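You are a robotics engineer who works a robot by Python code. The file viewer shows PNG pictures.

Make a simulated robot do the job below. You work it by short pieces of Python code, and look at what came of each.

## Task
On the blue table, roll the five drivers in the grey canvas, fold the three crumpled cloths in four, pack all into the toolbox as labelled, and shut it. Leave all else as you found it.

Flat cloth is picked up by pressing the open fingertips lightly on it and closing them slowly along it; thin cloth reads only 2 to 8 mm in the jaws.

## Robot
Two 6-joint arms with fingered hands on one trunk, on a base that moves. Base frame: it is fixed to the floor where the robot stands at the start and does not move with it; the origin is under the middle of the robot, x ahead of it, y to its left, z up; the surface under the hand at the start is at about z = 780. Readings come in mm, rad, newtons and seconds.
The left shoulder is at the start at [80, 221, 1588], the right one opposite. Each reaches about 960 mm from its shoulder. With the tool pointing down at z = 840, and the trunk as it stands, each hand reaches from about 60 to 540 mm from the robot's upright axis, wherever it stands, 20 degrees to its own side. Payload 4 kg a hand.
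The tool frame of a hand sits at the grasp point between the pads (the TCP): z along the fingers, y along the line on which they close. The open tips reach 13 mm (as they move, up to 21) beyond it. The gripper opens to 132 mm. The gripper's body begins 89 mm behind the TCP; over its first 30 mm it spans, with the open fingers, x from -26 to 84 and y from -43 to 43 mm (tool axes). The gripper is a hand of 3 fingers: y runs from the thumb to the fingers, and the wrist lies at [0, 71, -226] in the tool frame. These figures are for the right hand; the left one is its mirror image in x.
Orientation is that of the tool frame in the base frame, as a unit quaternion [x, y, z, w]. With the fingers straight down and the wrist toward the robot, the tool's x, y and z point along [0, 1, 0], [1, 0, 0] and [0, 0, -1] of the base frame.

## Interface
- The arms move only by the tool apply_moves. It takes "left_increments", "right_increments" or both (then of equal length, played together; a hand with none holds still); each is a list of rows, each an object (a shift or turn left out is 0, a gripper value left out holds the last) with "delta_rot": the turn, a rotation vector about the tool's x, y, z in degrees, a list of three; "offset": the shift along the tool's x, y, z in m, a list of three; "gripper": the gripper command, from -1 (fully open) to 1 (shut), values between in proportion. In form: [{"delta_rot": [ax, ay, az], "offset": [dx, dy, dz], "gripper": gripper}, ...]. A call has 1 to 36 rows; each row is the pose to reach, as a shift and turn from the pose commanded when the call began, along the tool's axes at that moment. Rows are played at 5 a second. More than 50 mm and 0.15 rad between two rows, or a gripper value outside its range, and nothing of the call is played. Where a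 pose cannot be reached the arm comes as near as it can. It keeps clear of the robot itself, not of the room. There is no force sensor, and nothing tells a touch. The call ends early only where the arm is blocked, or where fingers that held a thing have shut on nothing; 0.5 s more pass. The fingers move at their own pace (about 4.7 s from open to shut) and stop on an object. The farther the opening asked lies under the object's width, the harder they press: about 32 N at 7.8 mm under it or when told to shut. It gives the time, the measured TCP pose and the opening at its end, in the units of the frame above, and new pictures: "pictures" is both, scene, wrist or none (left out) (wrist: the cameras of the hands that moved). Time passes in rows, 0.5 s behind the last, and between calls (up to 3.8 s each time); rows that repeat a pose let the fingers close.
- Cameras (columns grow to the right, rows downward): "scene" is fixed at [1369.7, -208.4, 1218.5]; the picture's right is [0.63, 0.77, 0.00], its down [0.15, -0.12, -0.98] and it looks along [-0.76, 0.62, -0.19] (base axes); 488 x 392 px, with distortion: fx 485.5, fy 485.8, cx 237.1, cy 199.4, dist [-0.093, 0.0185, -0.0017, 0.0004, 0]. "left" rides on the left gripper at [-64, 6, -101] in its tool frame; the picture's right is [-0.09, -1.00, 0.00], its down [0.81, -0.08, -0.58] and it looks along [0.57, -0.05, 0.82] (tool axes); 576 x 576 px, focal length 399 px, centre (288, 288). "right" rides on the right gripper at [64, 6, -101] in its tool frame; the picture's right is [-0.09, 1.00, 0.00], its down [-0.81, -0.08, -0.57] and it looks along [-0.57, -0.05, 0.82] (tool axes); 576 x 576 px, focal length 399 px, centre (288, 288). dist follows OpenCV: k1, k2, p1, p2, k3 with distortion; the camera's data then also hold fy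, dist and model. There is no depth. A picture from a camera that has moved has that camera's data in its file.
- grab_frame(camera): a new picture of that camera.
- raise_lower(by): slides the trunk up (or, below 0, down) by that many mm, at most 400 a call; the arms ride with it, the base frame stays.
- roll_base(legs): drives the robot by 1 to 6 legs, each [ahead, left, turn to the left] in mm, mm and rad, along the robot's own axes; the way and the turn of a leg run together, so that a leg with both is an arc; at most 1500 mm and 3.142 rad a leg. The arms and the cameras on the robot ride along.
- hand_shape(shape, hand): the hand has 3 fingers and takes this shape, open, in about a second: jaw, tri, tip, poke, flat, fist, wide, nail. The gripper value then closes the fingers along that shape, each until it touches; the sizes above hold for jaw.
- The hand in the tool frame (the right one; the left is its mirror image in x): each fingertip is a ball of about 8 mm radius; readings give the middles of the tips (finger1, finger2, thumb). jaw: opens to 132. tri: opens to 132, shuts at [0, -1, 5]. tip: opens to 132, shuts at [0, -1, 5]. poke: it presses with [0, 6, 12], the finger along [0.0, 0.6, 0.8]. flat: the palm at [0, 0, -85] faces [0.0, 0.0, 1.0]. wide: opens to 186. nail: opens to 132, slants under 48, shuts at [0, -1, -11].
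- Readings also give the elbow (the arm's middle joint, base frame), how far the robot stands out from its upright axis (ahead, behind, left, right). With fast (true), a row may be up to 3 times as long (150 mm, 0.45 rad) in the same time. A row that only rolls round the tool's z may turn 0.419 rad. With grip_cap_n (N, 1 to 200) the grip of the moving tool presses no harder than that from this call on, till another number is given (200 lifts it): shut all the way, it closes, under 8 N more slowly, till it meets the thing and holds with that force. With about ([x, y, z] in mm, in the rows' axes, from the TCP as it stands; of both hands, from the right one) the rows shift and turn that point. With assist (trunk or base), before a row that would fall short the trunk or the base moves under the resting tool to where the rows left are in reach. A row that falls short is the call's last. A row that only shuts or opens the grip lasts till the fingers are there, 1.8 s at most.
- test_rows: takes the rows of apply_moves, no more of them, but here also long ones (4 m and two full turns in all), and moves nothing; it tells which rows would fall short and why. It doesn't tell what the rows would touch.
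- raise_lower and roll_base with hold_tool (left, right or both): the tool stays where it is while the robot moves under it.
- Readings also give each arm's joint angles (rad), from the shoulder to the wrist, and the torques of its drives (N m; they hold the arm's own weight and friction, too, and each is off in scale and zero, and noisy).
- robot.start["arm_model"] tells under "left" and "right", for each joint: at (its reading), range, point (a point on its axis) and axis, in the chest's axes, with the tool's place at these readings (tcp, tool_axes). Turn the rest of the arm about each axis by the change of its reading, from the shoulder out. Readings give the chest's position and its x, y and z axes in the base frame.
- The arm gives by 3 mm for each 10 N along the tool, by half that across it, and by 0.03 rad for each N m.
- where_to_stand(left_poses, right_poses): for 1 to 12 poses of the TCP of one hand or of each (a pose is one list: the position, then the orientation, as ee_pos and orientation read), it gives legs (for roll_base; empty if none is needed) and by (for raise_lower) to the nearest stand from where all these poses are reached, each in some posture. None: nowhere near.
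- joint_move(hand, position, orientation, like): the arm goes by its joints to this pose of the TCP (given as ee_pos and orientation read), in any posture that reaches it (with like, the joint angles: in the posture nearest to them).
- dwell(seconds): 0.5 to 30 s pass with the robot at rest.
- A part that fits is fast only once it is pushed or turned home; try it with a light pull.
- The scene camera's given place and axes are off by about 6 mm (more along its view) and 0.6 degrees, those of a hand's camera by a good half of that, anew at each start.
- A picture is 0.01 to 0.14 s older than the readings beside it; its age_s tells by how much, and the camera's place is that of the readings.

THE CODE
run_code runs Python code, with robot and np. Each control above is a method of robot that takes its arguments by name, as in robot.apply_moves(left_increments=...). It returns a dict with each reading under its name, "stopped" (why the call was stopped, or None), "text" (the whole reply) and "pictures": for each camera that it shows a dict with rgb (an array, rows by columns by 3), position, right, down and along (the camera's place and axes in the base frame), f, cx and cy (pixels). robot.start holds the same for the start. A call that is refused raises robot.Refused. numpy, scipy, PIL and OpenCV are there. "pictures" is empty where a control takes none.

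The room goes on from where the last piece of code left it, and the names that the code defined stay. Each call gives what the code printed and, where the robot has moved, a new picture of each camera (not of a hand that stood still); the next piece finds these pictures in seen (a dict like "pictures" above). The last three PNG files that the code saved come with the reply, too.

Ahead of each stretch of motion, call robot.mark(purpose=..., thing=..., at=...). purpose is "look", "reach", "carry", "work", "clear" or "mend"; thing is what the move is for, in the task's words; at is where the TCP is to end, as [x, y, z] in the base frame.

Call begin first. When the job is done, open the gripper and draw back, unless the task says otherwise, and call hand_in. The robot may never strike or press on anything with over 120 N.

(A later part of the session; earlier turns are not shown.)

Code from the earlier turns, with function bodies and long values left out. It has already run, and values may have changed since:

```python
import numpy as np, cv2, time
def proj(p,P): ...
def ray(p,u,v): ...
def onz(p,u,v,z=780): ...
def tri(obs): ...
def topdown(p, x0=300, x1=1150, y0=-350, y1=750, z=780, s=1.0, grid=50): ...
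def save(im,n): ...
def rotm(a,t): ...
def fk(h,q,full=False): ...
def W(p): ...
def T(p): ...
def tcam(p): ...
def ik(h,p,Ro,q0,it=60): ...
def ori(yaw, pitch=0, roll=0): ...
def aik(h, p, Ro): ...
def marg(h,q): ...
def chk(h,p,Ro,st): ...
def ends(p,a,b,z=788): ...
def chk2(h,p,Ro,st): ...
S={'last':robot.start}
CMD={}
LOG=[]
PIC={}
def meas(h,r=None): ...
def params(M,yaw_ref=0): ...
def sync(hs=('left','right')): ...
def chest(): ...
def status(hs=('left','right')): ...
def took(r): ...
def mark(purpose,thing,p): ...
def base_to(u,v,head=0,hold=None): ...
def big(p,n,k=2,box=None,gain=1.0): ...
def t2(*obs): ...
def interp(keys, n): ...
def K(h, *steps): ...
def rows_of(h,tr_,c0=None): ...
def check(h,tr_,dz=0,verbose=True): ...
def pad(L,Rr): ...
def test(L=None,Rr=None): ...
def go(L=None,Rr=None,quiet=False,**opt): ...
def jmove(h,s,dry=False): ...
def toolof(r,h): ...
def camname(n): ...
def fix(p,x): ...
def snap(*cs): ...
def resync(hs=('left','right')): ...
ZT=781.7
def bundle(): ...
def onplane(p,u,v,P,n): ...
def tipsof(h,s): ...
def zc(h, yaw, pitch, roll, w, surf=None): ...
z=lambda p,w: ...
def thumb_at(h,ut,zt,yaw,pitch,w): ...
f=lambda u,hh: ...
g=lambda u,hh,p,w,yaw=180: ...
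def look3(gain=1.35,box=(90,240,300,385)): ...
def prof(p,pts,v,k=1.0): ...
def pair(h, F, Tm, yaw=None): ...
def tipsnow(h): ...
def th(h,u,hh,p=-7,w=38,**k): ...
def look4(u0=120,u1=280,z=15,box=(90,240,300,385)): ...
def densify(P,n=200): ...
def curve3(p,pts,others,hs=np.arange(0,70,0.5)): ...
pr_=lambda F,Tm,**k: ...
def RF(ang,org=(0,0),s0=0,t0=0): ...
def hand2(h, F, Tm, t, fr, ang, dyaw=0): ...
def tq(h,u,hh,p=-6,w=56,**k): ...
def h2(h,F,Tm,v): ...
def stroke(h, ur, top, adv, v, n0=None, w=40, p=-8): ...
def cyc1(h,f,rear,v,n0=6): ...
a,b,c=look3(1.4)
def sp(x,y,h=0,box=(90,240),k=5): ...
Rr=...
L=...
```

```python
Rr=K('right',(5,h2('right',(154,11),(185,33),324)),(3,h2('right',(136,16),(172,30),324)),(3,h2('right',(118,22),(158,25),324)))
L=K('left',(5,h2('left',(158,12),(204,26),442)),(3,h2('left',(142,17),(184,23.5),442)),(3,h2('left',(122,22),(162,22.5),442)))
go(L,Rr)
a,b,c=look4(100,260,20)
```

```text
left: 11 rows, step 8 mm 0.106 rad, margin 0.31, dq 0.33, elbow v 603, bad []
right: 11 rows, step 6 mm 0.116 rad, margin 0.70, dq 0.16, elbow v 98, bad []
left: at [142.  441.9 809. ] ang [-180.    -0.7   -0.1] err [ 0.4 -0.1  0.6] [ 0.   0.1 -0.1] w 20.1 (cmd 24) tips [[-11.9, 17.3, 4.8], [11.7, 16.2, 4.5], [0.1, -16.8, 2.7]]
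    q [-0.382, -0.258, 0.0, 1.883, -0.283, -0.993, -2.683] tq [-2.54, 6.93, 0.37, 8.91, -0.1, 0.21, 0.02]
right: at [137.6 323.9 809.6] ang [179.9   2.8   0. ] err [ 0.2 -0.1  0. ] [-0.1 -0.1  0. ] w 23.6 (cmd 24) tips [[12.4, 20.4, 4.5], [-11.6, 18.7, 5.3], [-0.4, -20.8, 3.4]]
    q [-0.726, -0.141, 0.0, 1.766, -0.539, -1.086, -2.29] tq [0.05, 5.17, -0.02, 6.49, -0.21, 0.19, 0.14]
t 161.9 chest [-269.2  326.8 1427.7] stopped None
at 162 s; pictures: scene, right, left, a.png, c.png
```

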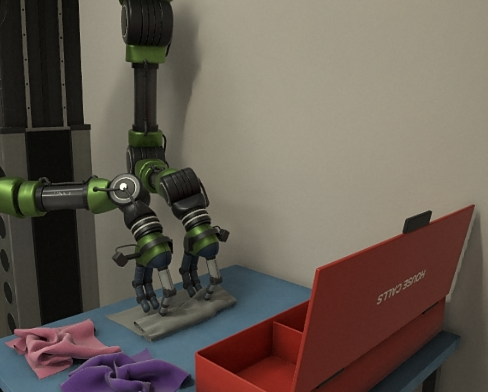

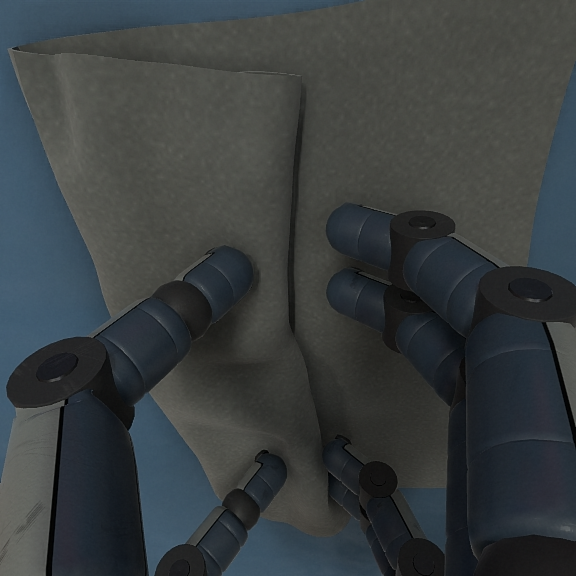

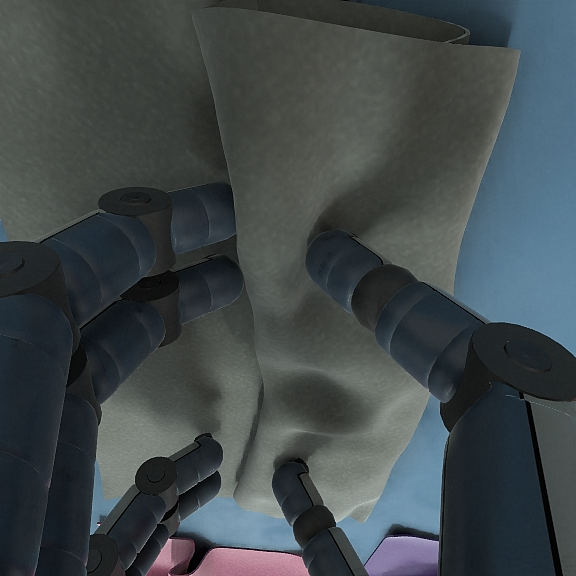

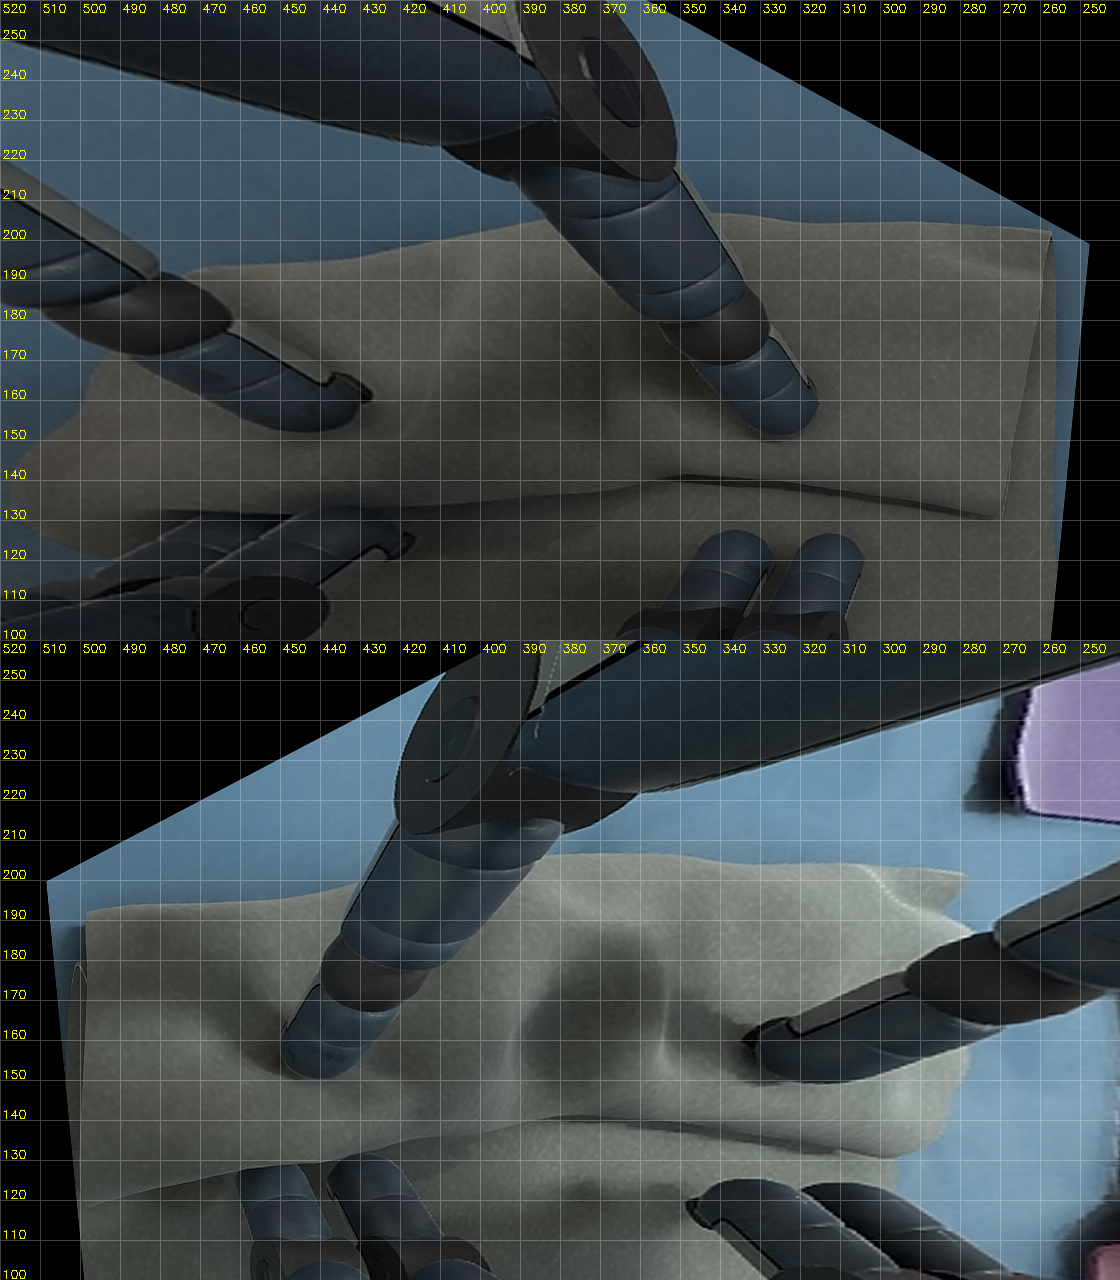

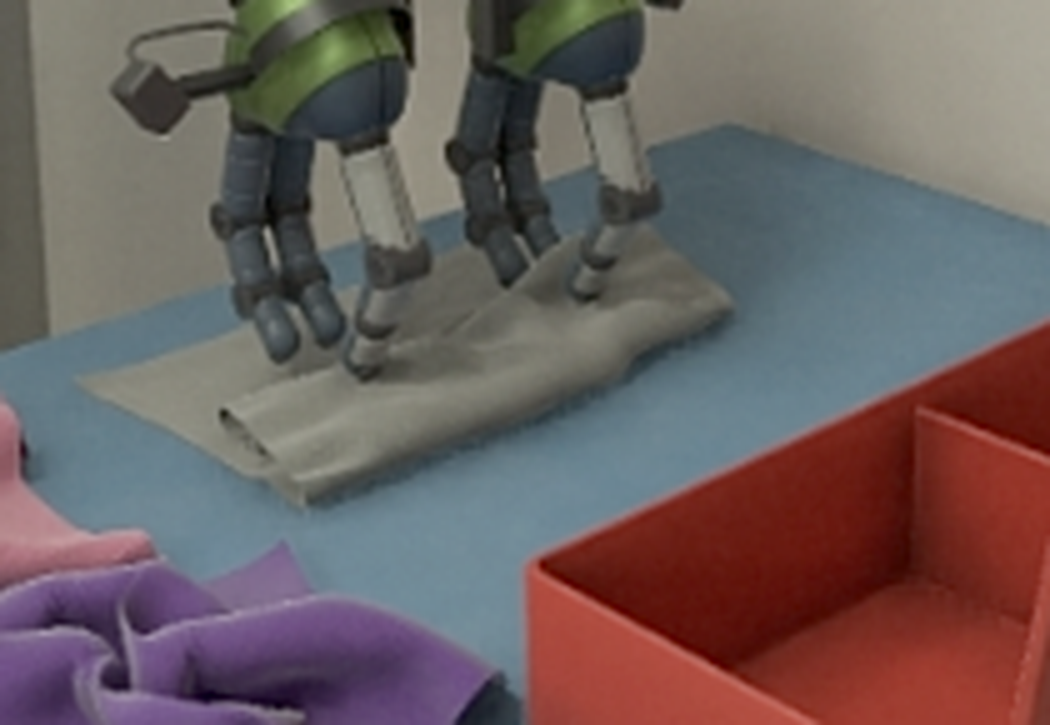

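```python
big(b,'a.png',3.5,(170,0,540,200),gain=1.6);big(a,'b.png',3.5,(0,0,370,200),gain=1.7);big(b,'c.png',4,(190,260,440,540),gain=1.4)
```

```text
at 162 s; pictures: a.png, b.png, c.png
```

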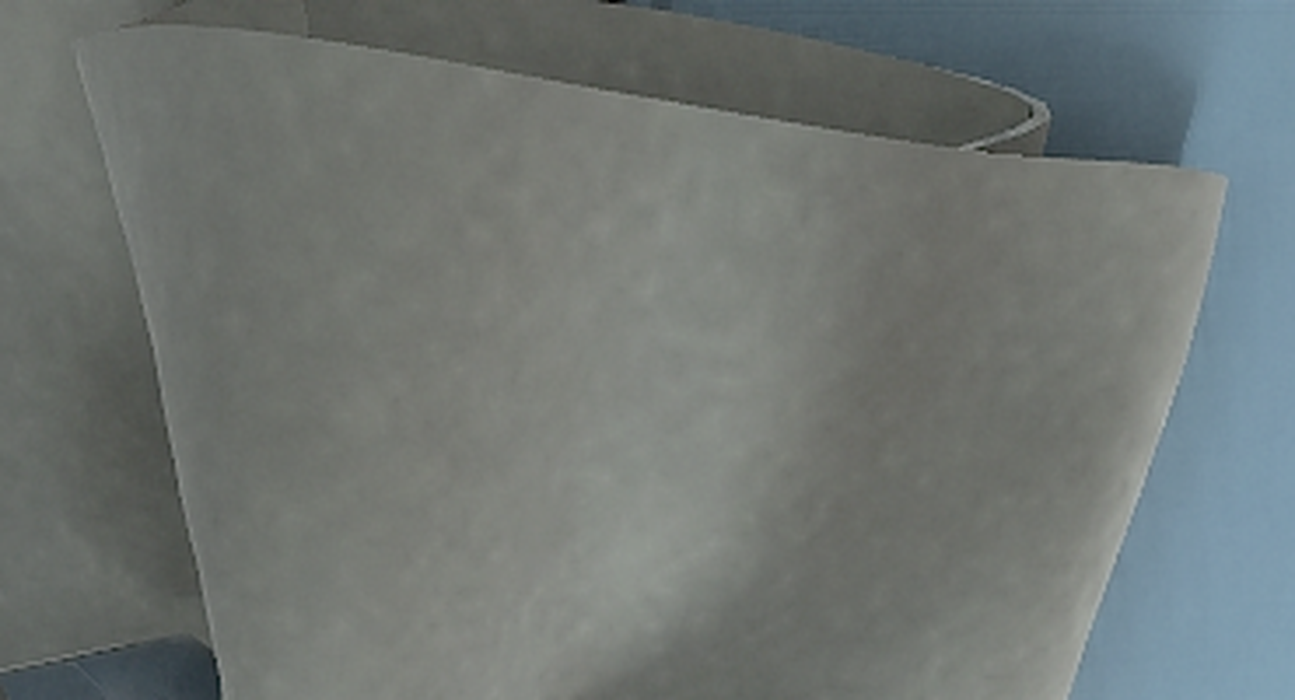

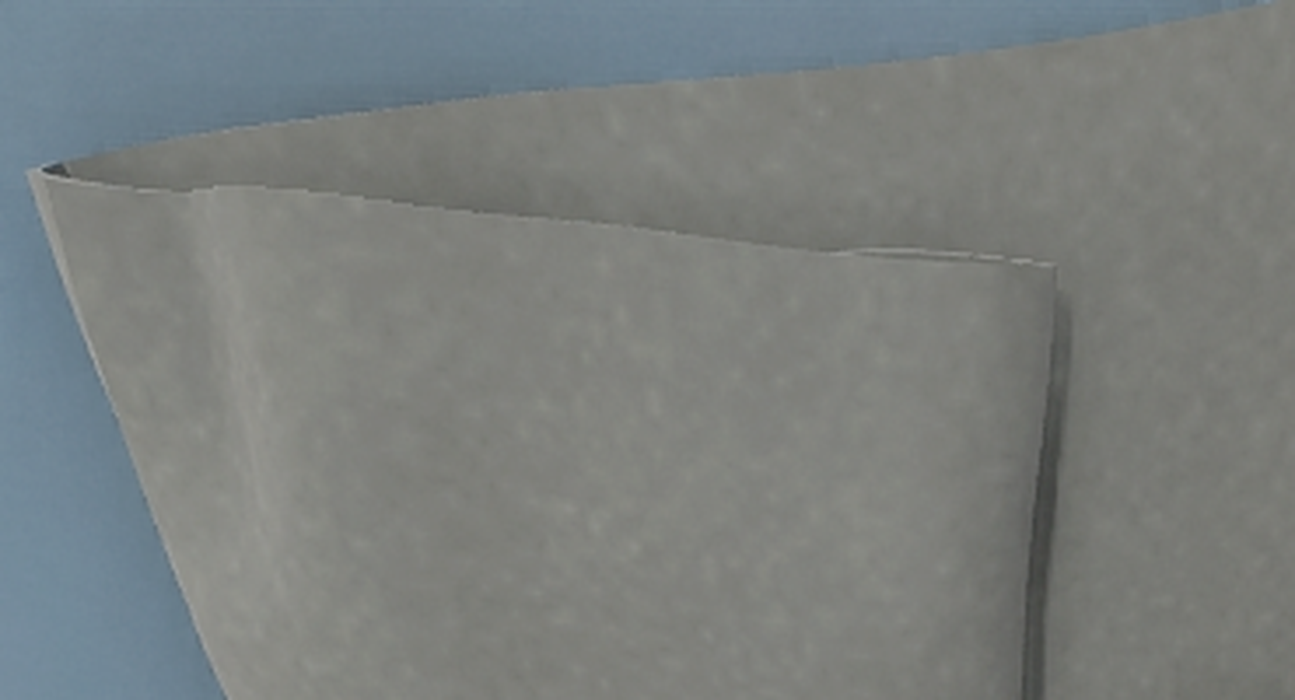

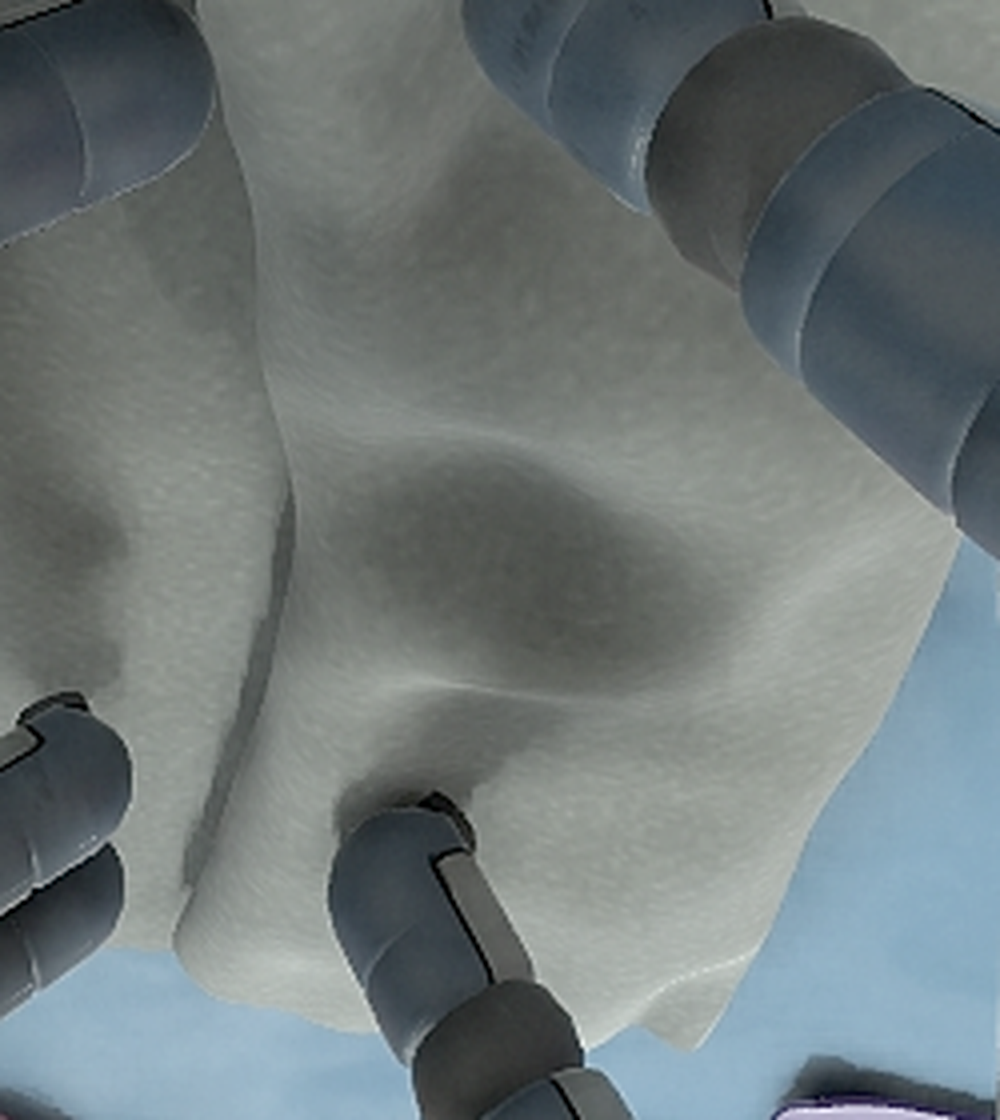

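```python
status()
look3()
```

```text
left: at [142.  441.9 809. ] ang [-180.    -0.7   -0.1] err [ 0.4 -0.1  0.6] [ 0.   0.1 -0.1] w 20.1 (cmd 24) tips [[-11.9, 17.3, 4.8], [11.7, 16.2, 4.5], [0.1, -16.8, 2.7]]
    q [-0.382, -0.258, 0.0, 1.883, -0.283, -0.993, -2.683] tq [-2.54, 6.93, 0.37, 8.91, -0.1, 0.21, 0.02]
right: at [137.6 323.9 809.6] ang [179.9   2.8   0. ] err [ 0.2 -0.1  0. ] [-0.1 -0.1  0. ] w 23.6 (cmd 24) tips [[12.4, 20.4, 4.5], [-11.6, 18.7, 5.3], [-0.4, -20.8, 3.4]]
    q [-0.726, -0.141, 0.0, 1.766, -0.539, -1.086, -2.29] tq [0.05, 5.17, -0.02, 6.49, -0.21, 0.19, 0.14]
t 161.9 chest [-269.2  326.8 1427.7] stopped None
at 162 s; pictures: a.png, b.png, c.png
```

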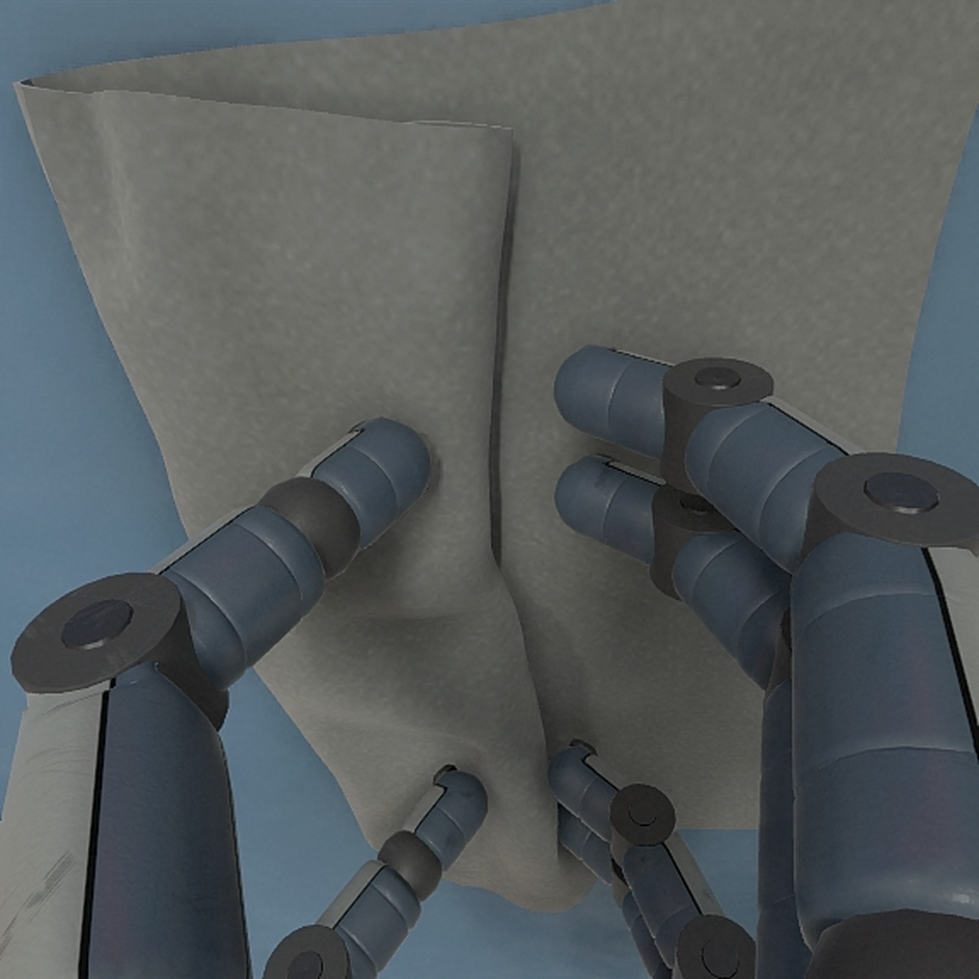

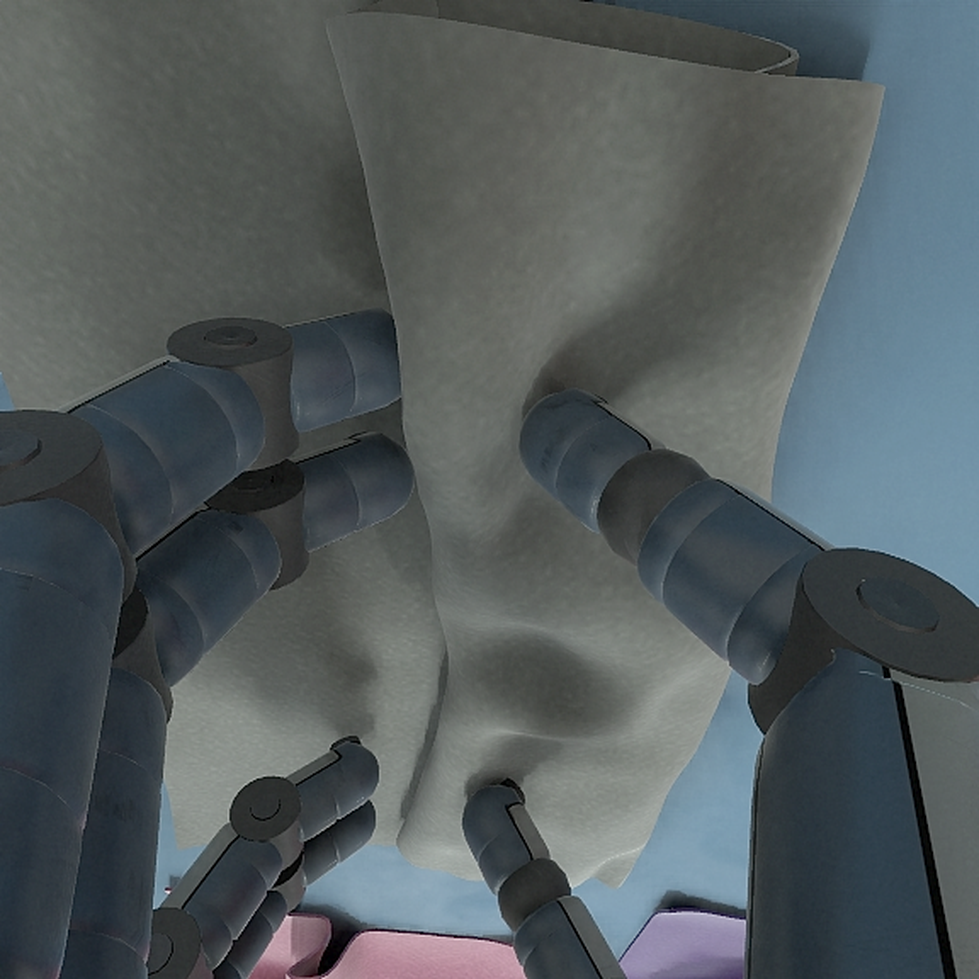

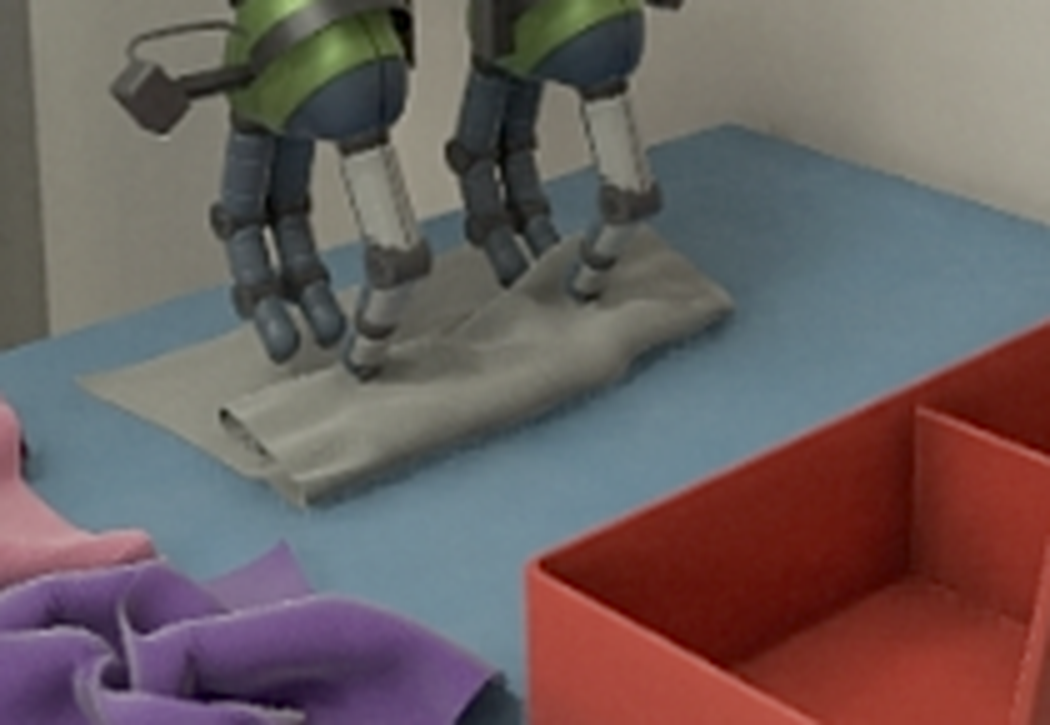

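```python
a,b,c=snap('right','left','scene')
save(np.vstack([topdown(a,30,230,240,520,z=ZT+10,s=3.5,grid=10),topdown(b,30,230,240,520,z=ZT+10,s=3.5,grid=10)]),'a.png')
big(c,'c.png',14,(125,310,175,350),gain=1.5)
```

```text
at 162 s; pictures: a.png, c.png
```

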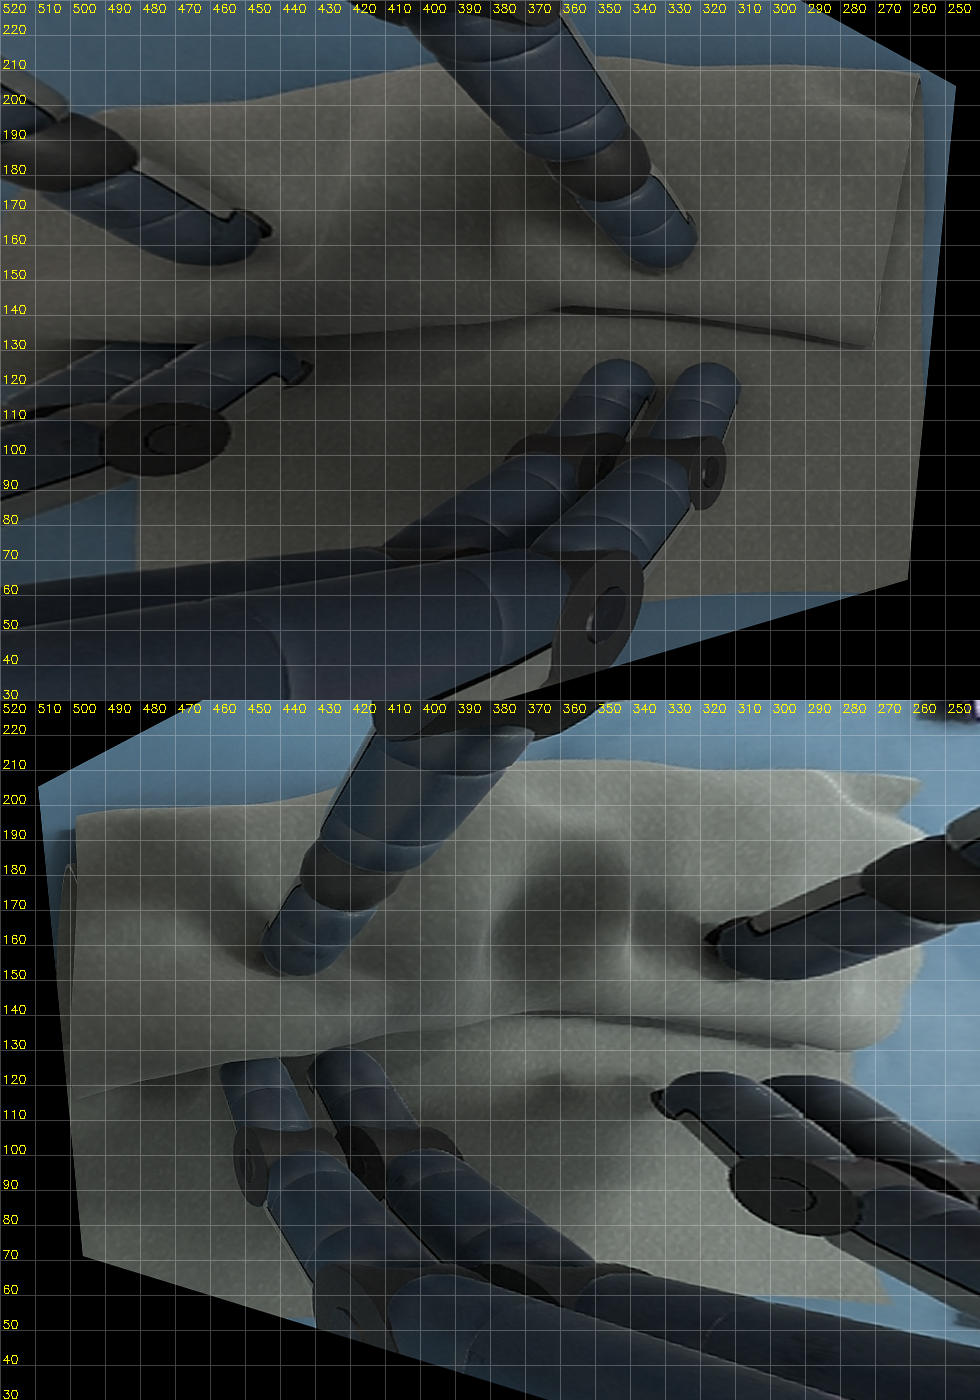

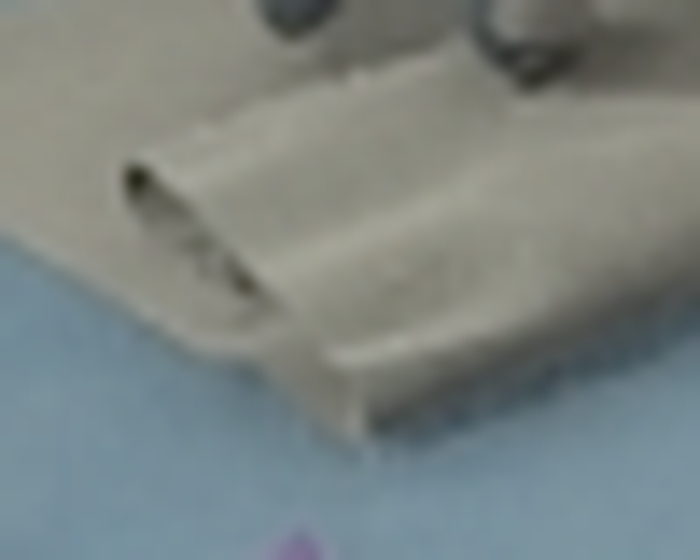

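```python
mark('work','grey canvas with the five drivers',[120,383,810])
fr_,fl_=130,122
Rr=K('right',*cyc1('right',fr_,207,324,7)); L=K('left',*cyc1('left',fl_,199,442,7))
print(test(L,Rr))
try: go(L,Rr)
except RuntimeError: sync()
look3()
```

```text
left: 24 rows, step 10 mm 0.113 rad, margin 0.29, dq 0.31, elbow v 639, bad []
right: 24 rows, step 10 mm 0.113 rad, margin 0.60, dq 0.19, elbow v 119, bad []
every row is in reach
left fingertips at the last pose, as now bent (base frame): [[513.0, 372.0, 792.0], [516.0, 348.0, 792.0], [540.0, 363.0, 815.0]]
right fingertips at the last pose, as now bent (base frame): [[535.0, 231.0, 790.0], [533.0, 255.0, 791.0], [563.0, 247.0, 818.0]]
None
left: 24 rows, step 10 mm 0.113 rad, margin 0.29, dq 0.31, elbow v 639, bad []
right: 24 rows, step 10 mm 0.113 rad, margin 0.60, dq 0.19, elbow v 119, bad []
STOPPED stopped in row 24 (left hand): the arm was blocked; the commanded pose is now the measured one
left: at [138.3 442.9 804.8] ang [-179.6   32.1    0.3] err [ 4.5  0.9 -2.3] [ 0.4 -8.8  0.3] w 18.2 (cmd 24) tips [[-12.3, 15.6, 3.9], [12.0, 15.0, 3.8], [-0.2, -14.7, 1.8]]
    q [-0.621, -0.482, 0.0, 1.808, -1.374, -0.607, -1.592] tq [-3.2, 1.68, 0.5, 9.7, -0.45, -0.12, -0.02]
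right: at [145.  323.7 805. ] ang [179.6  32.7  -0.2] err [ 3.2 -0.3 -2.1] [-0.4 -8.3 -0.2] w 20.7 (cmd 24) tips [[10.6, 17.1, 4.2], [-11.9, 16.6, 4.2], [-0.1, -14.5, 2.6]]
    q [-0.956, -0.267, 0.0, 1.658, -1.325, -0.941, -1.566] tq [0.19, 2.71, -0.19, 6.14, -0.35, -0.02, 0.06]
t 167.5 chest [-269.7  326.9 1427.7] stopped stopped in row 24 (left hand): the arm was blocked; the commanded pose is now the measured one
at 169 s; pictures: scene, right, left, a.png, b.png, c.png
```

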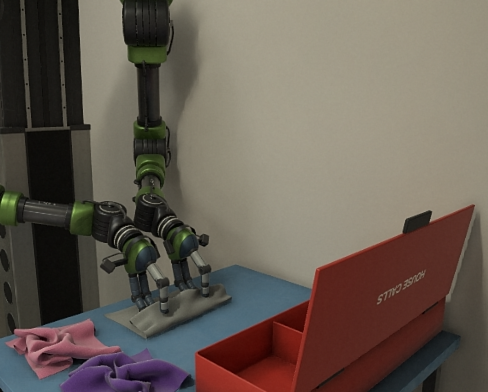

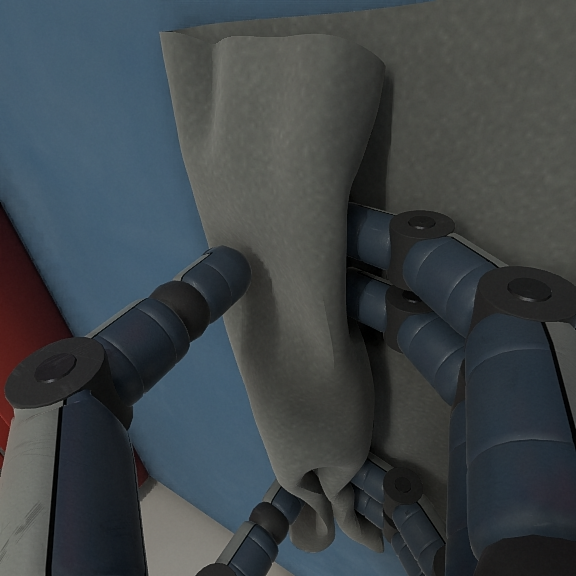

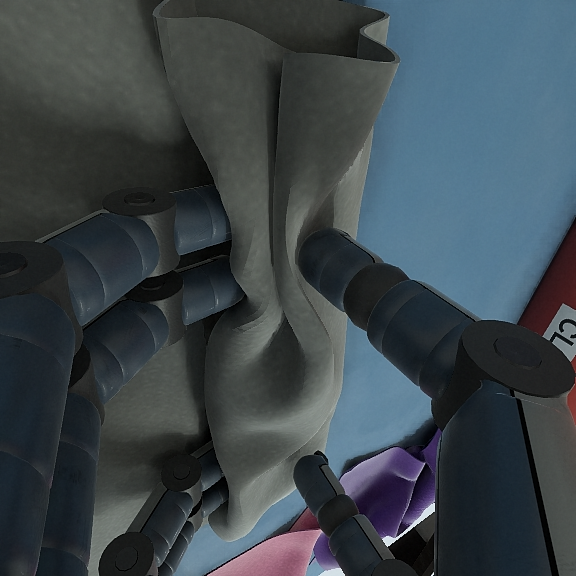

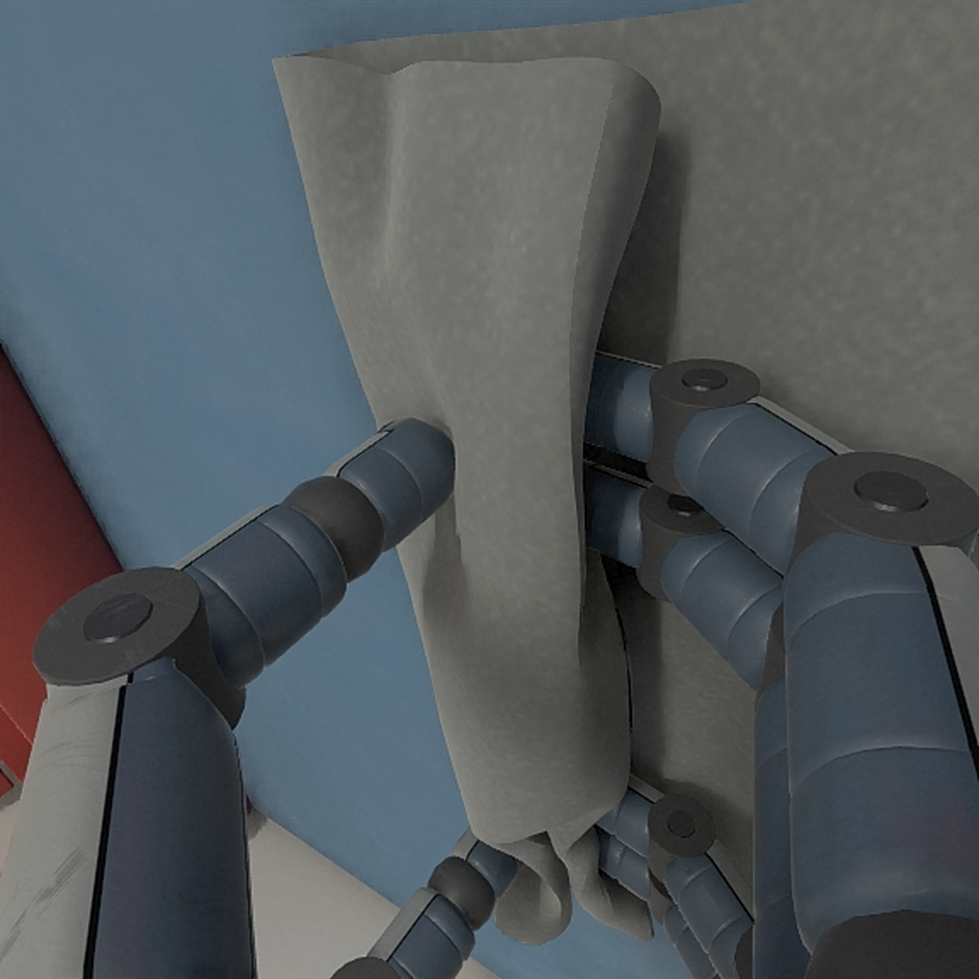

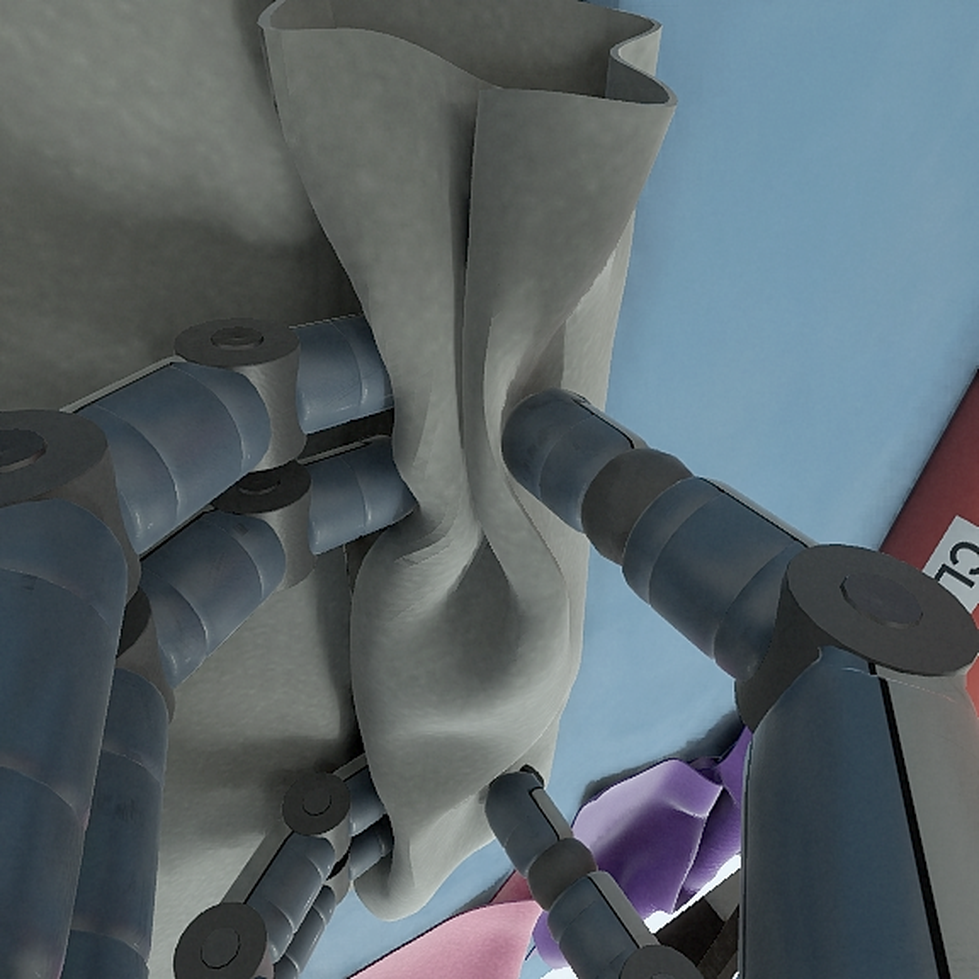

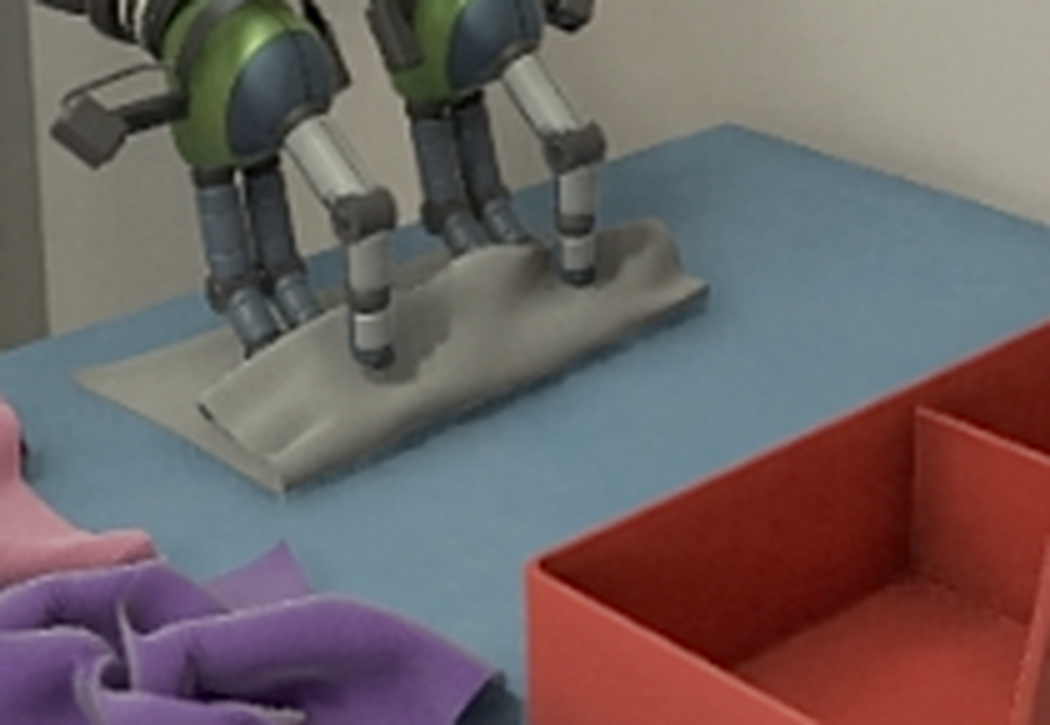

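```python
print(CMD)
for h in ('left','right'): print(h,np.round(tipsnow(h),1))
a,b,c=snap('right','left','scene')
big(c,'c.png',4,(90,0,290,260),gain=1.5)
save(np.vstack([topdown(a,30,230,240,520,z=ZT+3,s=3.5,grid=10),topdown(b,30,230,240,520,z=ZT+3,s=3.5,grid=10)]),'a.png')
```

```text
{'left': array([ 138.3,  442.9,  804.8, -179.6,   32.1,    0.3,   24.4]), 'right': array([145. , 323.7, 805. , 179.6,  32.7,  -0.2,  24.4])}
left [[127.1 455.1  11.5]
 [127.7 430.8  11.9]
 [151.7 443.2  29.4]]
right [[132.8 313.2  10.5]
 [133.4 335.7  10.8]
 [158.6 323.8  28.9]]
at 169 s; pictures: c.png, a.png
```

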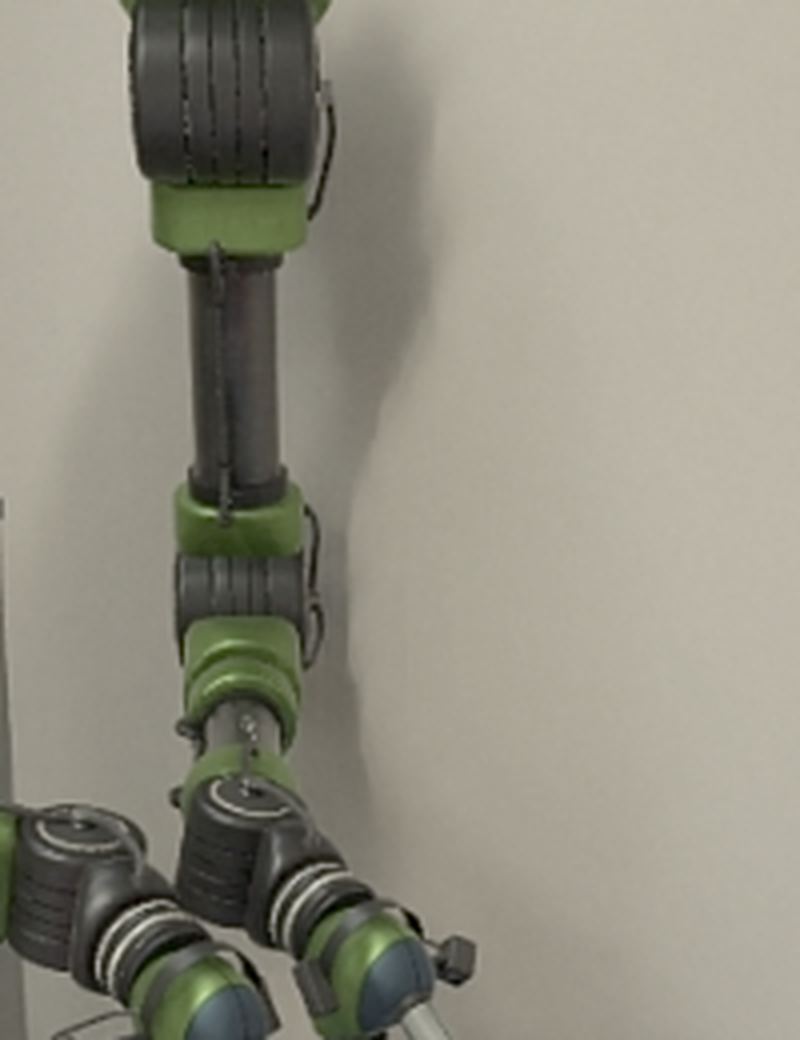

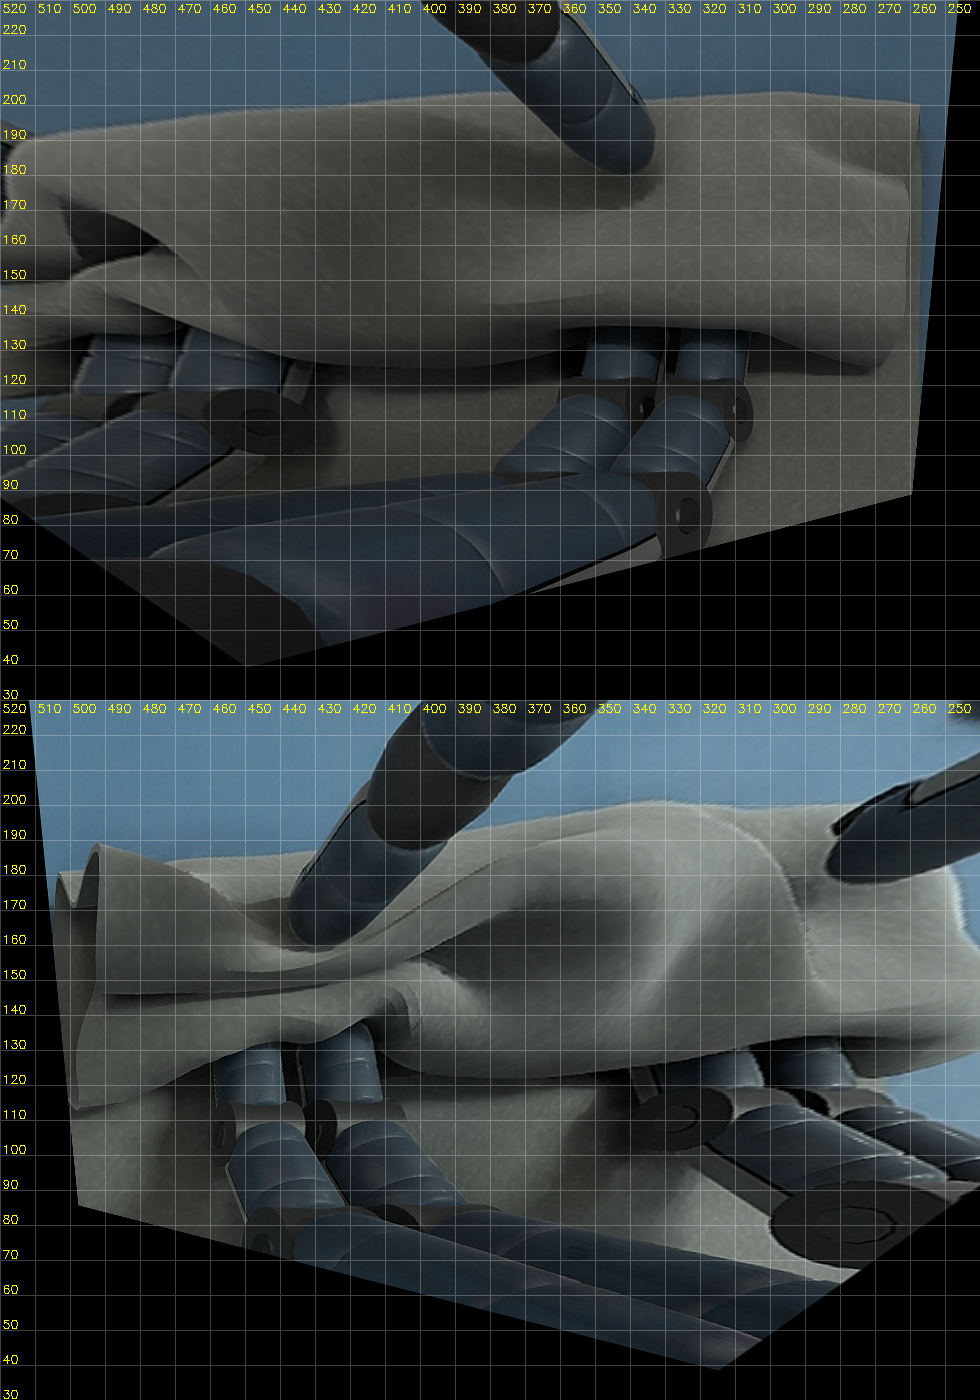

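```python
print(S['last']['text'])
for r in LOG[-8:]:
    ks=[k for k in r if 'elbow' in k]
    print(r['t'],[(k,np.round(T(r[k]),0).tolist()) for k in ks],r['stopped'])
```

```text
t: 167.5
left_ee_pos: [528.3, 362.6, 804.8]
left_orientation: [0.718, -0.639, 0.184, -0.207]
left_gripper_width: 18.2
left_shape: jaw
left_fingertips: [[-12.3, 15.6, 3.9], [12.0, 15.0, 3.8], [-0.2, -14.7, 1.8]]
left_joint angles: [-0.621, -0.482, 0.0, 1.808, -1.374, -0.607, -1.592]
left_joint torques: [-3.2, 1.68, 0.5, 9.7, -0.45, -0.12, -0.02]
left_elbow: [67.0, 499.0, 1078.0]
right_ee_pos: [548.0, 244.9, 805.0]
right_orientation: [0.713, -0.642, 0.188, -0.209]
right_gripper_width: 20.7
right_shape: jaw
right_fingertips: [[10.6, 17.1, 4.2], [-11.9, 16.6, 4.2], [-0.1, -14.5, 2.6]]
right_joint angles: [-0.956, -0.267, 0.0, 1.658, -1.325, -0.941, -1.566]
right_joint torques: [0.19, 2.71, -0.19, 6.14, -0.35, -0.02, 0.06]
right_elbow: [209.0, -63.0, 1056.0]
left joints allow a turn about the tool's z of: [0.349, -0.349]
right joints allow a turn about the tool's z of: [0.524, -0.698]
trunk travel left (down, up): [-680.0, 160.0]
robot x, y, heading: [136.9, 200.2, 0.112]
stands out: [450.0, 290.0, 380.0, 350.0]
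chest position: [135.5, 202.5, 1427.7]
chest axes: [[0.9938, 0.1114, -0.0007], [-0.1114, 0.9938, -0.0002], [0.0007, 0.0003, 1.0]]
stopped in row 24 (left hand): the arm was blocked; the commanded pose is now the measured one
138.6 [('left_elbow', [-187.0, 546.0, 1051.0]), ('right_elbow', [-164.0, 127.0, 1053.0])] None
141.4 [('left_elbow', [-132.0, 531.0, 1056.0]), ('right_elbow', [-103.0, 154.0, 1064.0])] None
144.8 [('left_elbow', [-146.0, 535.0, 1054.0]), ('right_elbow', [-107.0, 152.0, 1063.0])] None
148.2 [('left_elbow', [-245.0, 570.0, 1056.0]), ('right_elbow', [-189.0, 107.0, 1051.0])] None
153.0 [('left_elbow', [-179.0, 544.0, 1051.0]), ('right_elbow', [-138.0, 139.0, 1056.0])] None
158.2 [('left_elbow', [-290.0, 610.0, 1070.0]), ('right_elbow', [-218.0, 69.0, 1054.0])] stopped in row 23 (left hand): the held thing left the tool; the commanded pose is now the measured one
161.9 [('left_elbow', [-246.0, 569.0, 1056.0]), ('right_elbow', [-202.0, 96.0, 1051.0])] None
167.5 [('left_elbow', [-305.0, 629.0, 1078.0]), ('right_elbow', [-226.0, 55.0, 1056.0])] stopped in row 24 (left hand): the arm was blocked; the commanded pose is now the measured one
at 169 s; pictures: none, as the robot has not moved
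```

```python
_check0=check
def check(h,tr_,dz=0,verbose=True):
    ok=_check0(h,tr_,dz,verbose)
    if h=='left':
        cp,cR=chest();ev=[]
        for s in tr_:
            q=aik(h,(s[:3]-cp-[0,0,dz])@cR,cR.T@ori(*s[3:6]))
            if q is not None: ev.append((fk(h,q,True)[2][2]@cR.T+cp)[1])
        if ev and max(ev)>max(615,ev[0]+1): print('ELBOW too near the wall',round(max(ev)));return False
    return ok
def follow(h,f,v,t=(26.5,25,24)):
    return [(3,h2(h,(f-14,11),(f+16,t[0]),v)),(3,h2(h,(f-32,16),(f+2,t[1]),v)),(3,h2(h,(f-50,22),(f-12,t[2]),v))]
f=226
Rr=K('right',(2,h2('right',(136,8.6),(162,27.5),324)),(6,h2('right',(f,8.6),(f+26,27.5),324)),*follow('right',f,324,(27,26,24.5)))
L=K('left',(2,h2('left',(131,8.6),(156,27),442)),(6,h2('left',(f,8.6),(f+25,27),442)),*follow('left',f,442,(25.5,24,22.5)))
test(L,Rr)
```

```text
left: 17 rows, step 23 mm 0.083 rad, margin 0.24, dq 0.26, elbow v 625, bad []
right: 17 rows, step 22 mm 0.085 rad, margin 0.60, dq 0.12, elbow v 125, bad []
every row is in reach
left fingertips at the last pose, as now bent (base frame): [[567.0, 378.0, 804.0], [570.0, 354.0, 804.0], [599.0, 369.0, 804.0]]
right fingertips at the last pose, as now bent (base frame): [[579.0, 236.0, 804.0], [576.0, 260.0, 804.0], [618.0, 253.0, 806.0]]
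at 169 s; pictures: scene
```

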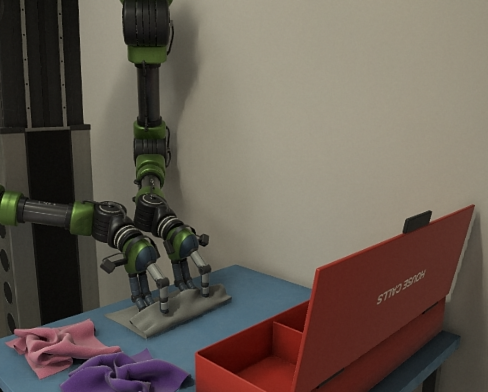

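```python
mark('work','grey canvas with the five drivers',[195,383,808])
try: go(L,Rr)
except RuntimeError: sync()
a,b,c=look3()
save(np.vstack([topdown(a,120,320,240,520,z=ZT+8,s=3.5,grid=10),topdown(b,120,320,240,520,z=ZT+8,s=3.5,grid=10)]),'d.png')
```

```text
left: 17 rows, step 23 mm 0.083 rad, margin 0.24, dq 0.26, elbow v 625, bad []
right: 17 rows, step 22 mm 0.085 rad, margin 0.60, dq 0.12, elbow v 125, bad []
left: at [194.6 441.6 810.2] ang [-180.    -0.7    0.1] err [-0.  -0.4  1.8] [0.  0.  0.1] w 24.0 (cmd 22) tips [[-11.2, 19.3, 4.5], [12.4, 19.1, 5.1], [0.1, -21.0, 2.7]]
    q [-0.326, -0.127, 0.0, 1.768, -0.246, -0.997, -2.751] tq [-2.95, 8.98, 0.32, 7.69, 0.14, -0.07, 0.01]
right: at [194.5 324.2 811.3] ang [180.2   2.4   0.1] err [0.  0.2 2. ] [0.2 0.1 0.1] w 21.4 (cmd 22) tips [[12.0, 18.8, 5.3], [-12.3, 17.9, 4.8], [0.3, -20.5, 5.3]]
    q [-0.62, -0.023, 0.0, 1.653, -0.469, -1.038, -2.405] tq [0.11, 5.13, -0.64, 5.25, 0.14, -0.25, 0.0]
t 172.7 chest [-268.9  326.9 1427.7] stopped None
at 173 s; pictures: scene, right, left, b.png, c.png, d.png
```

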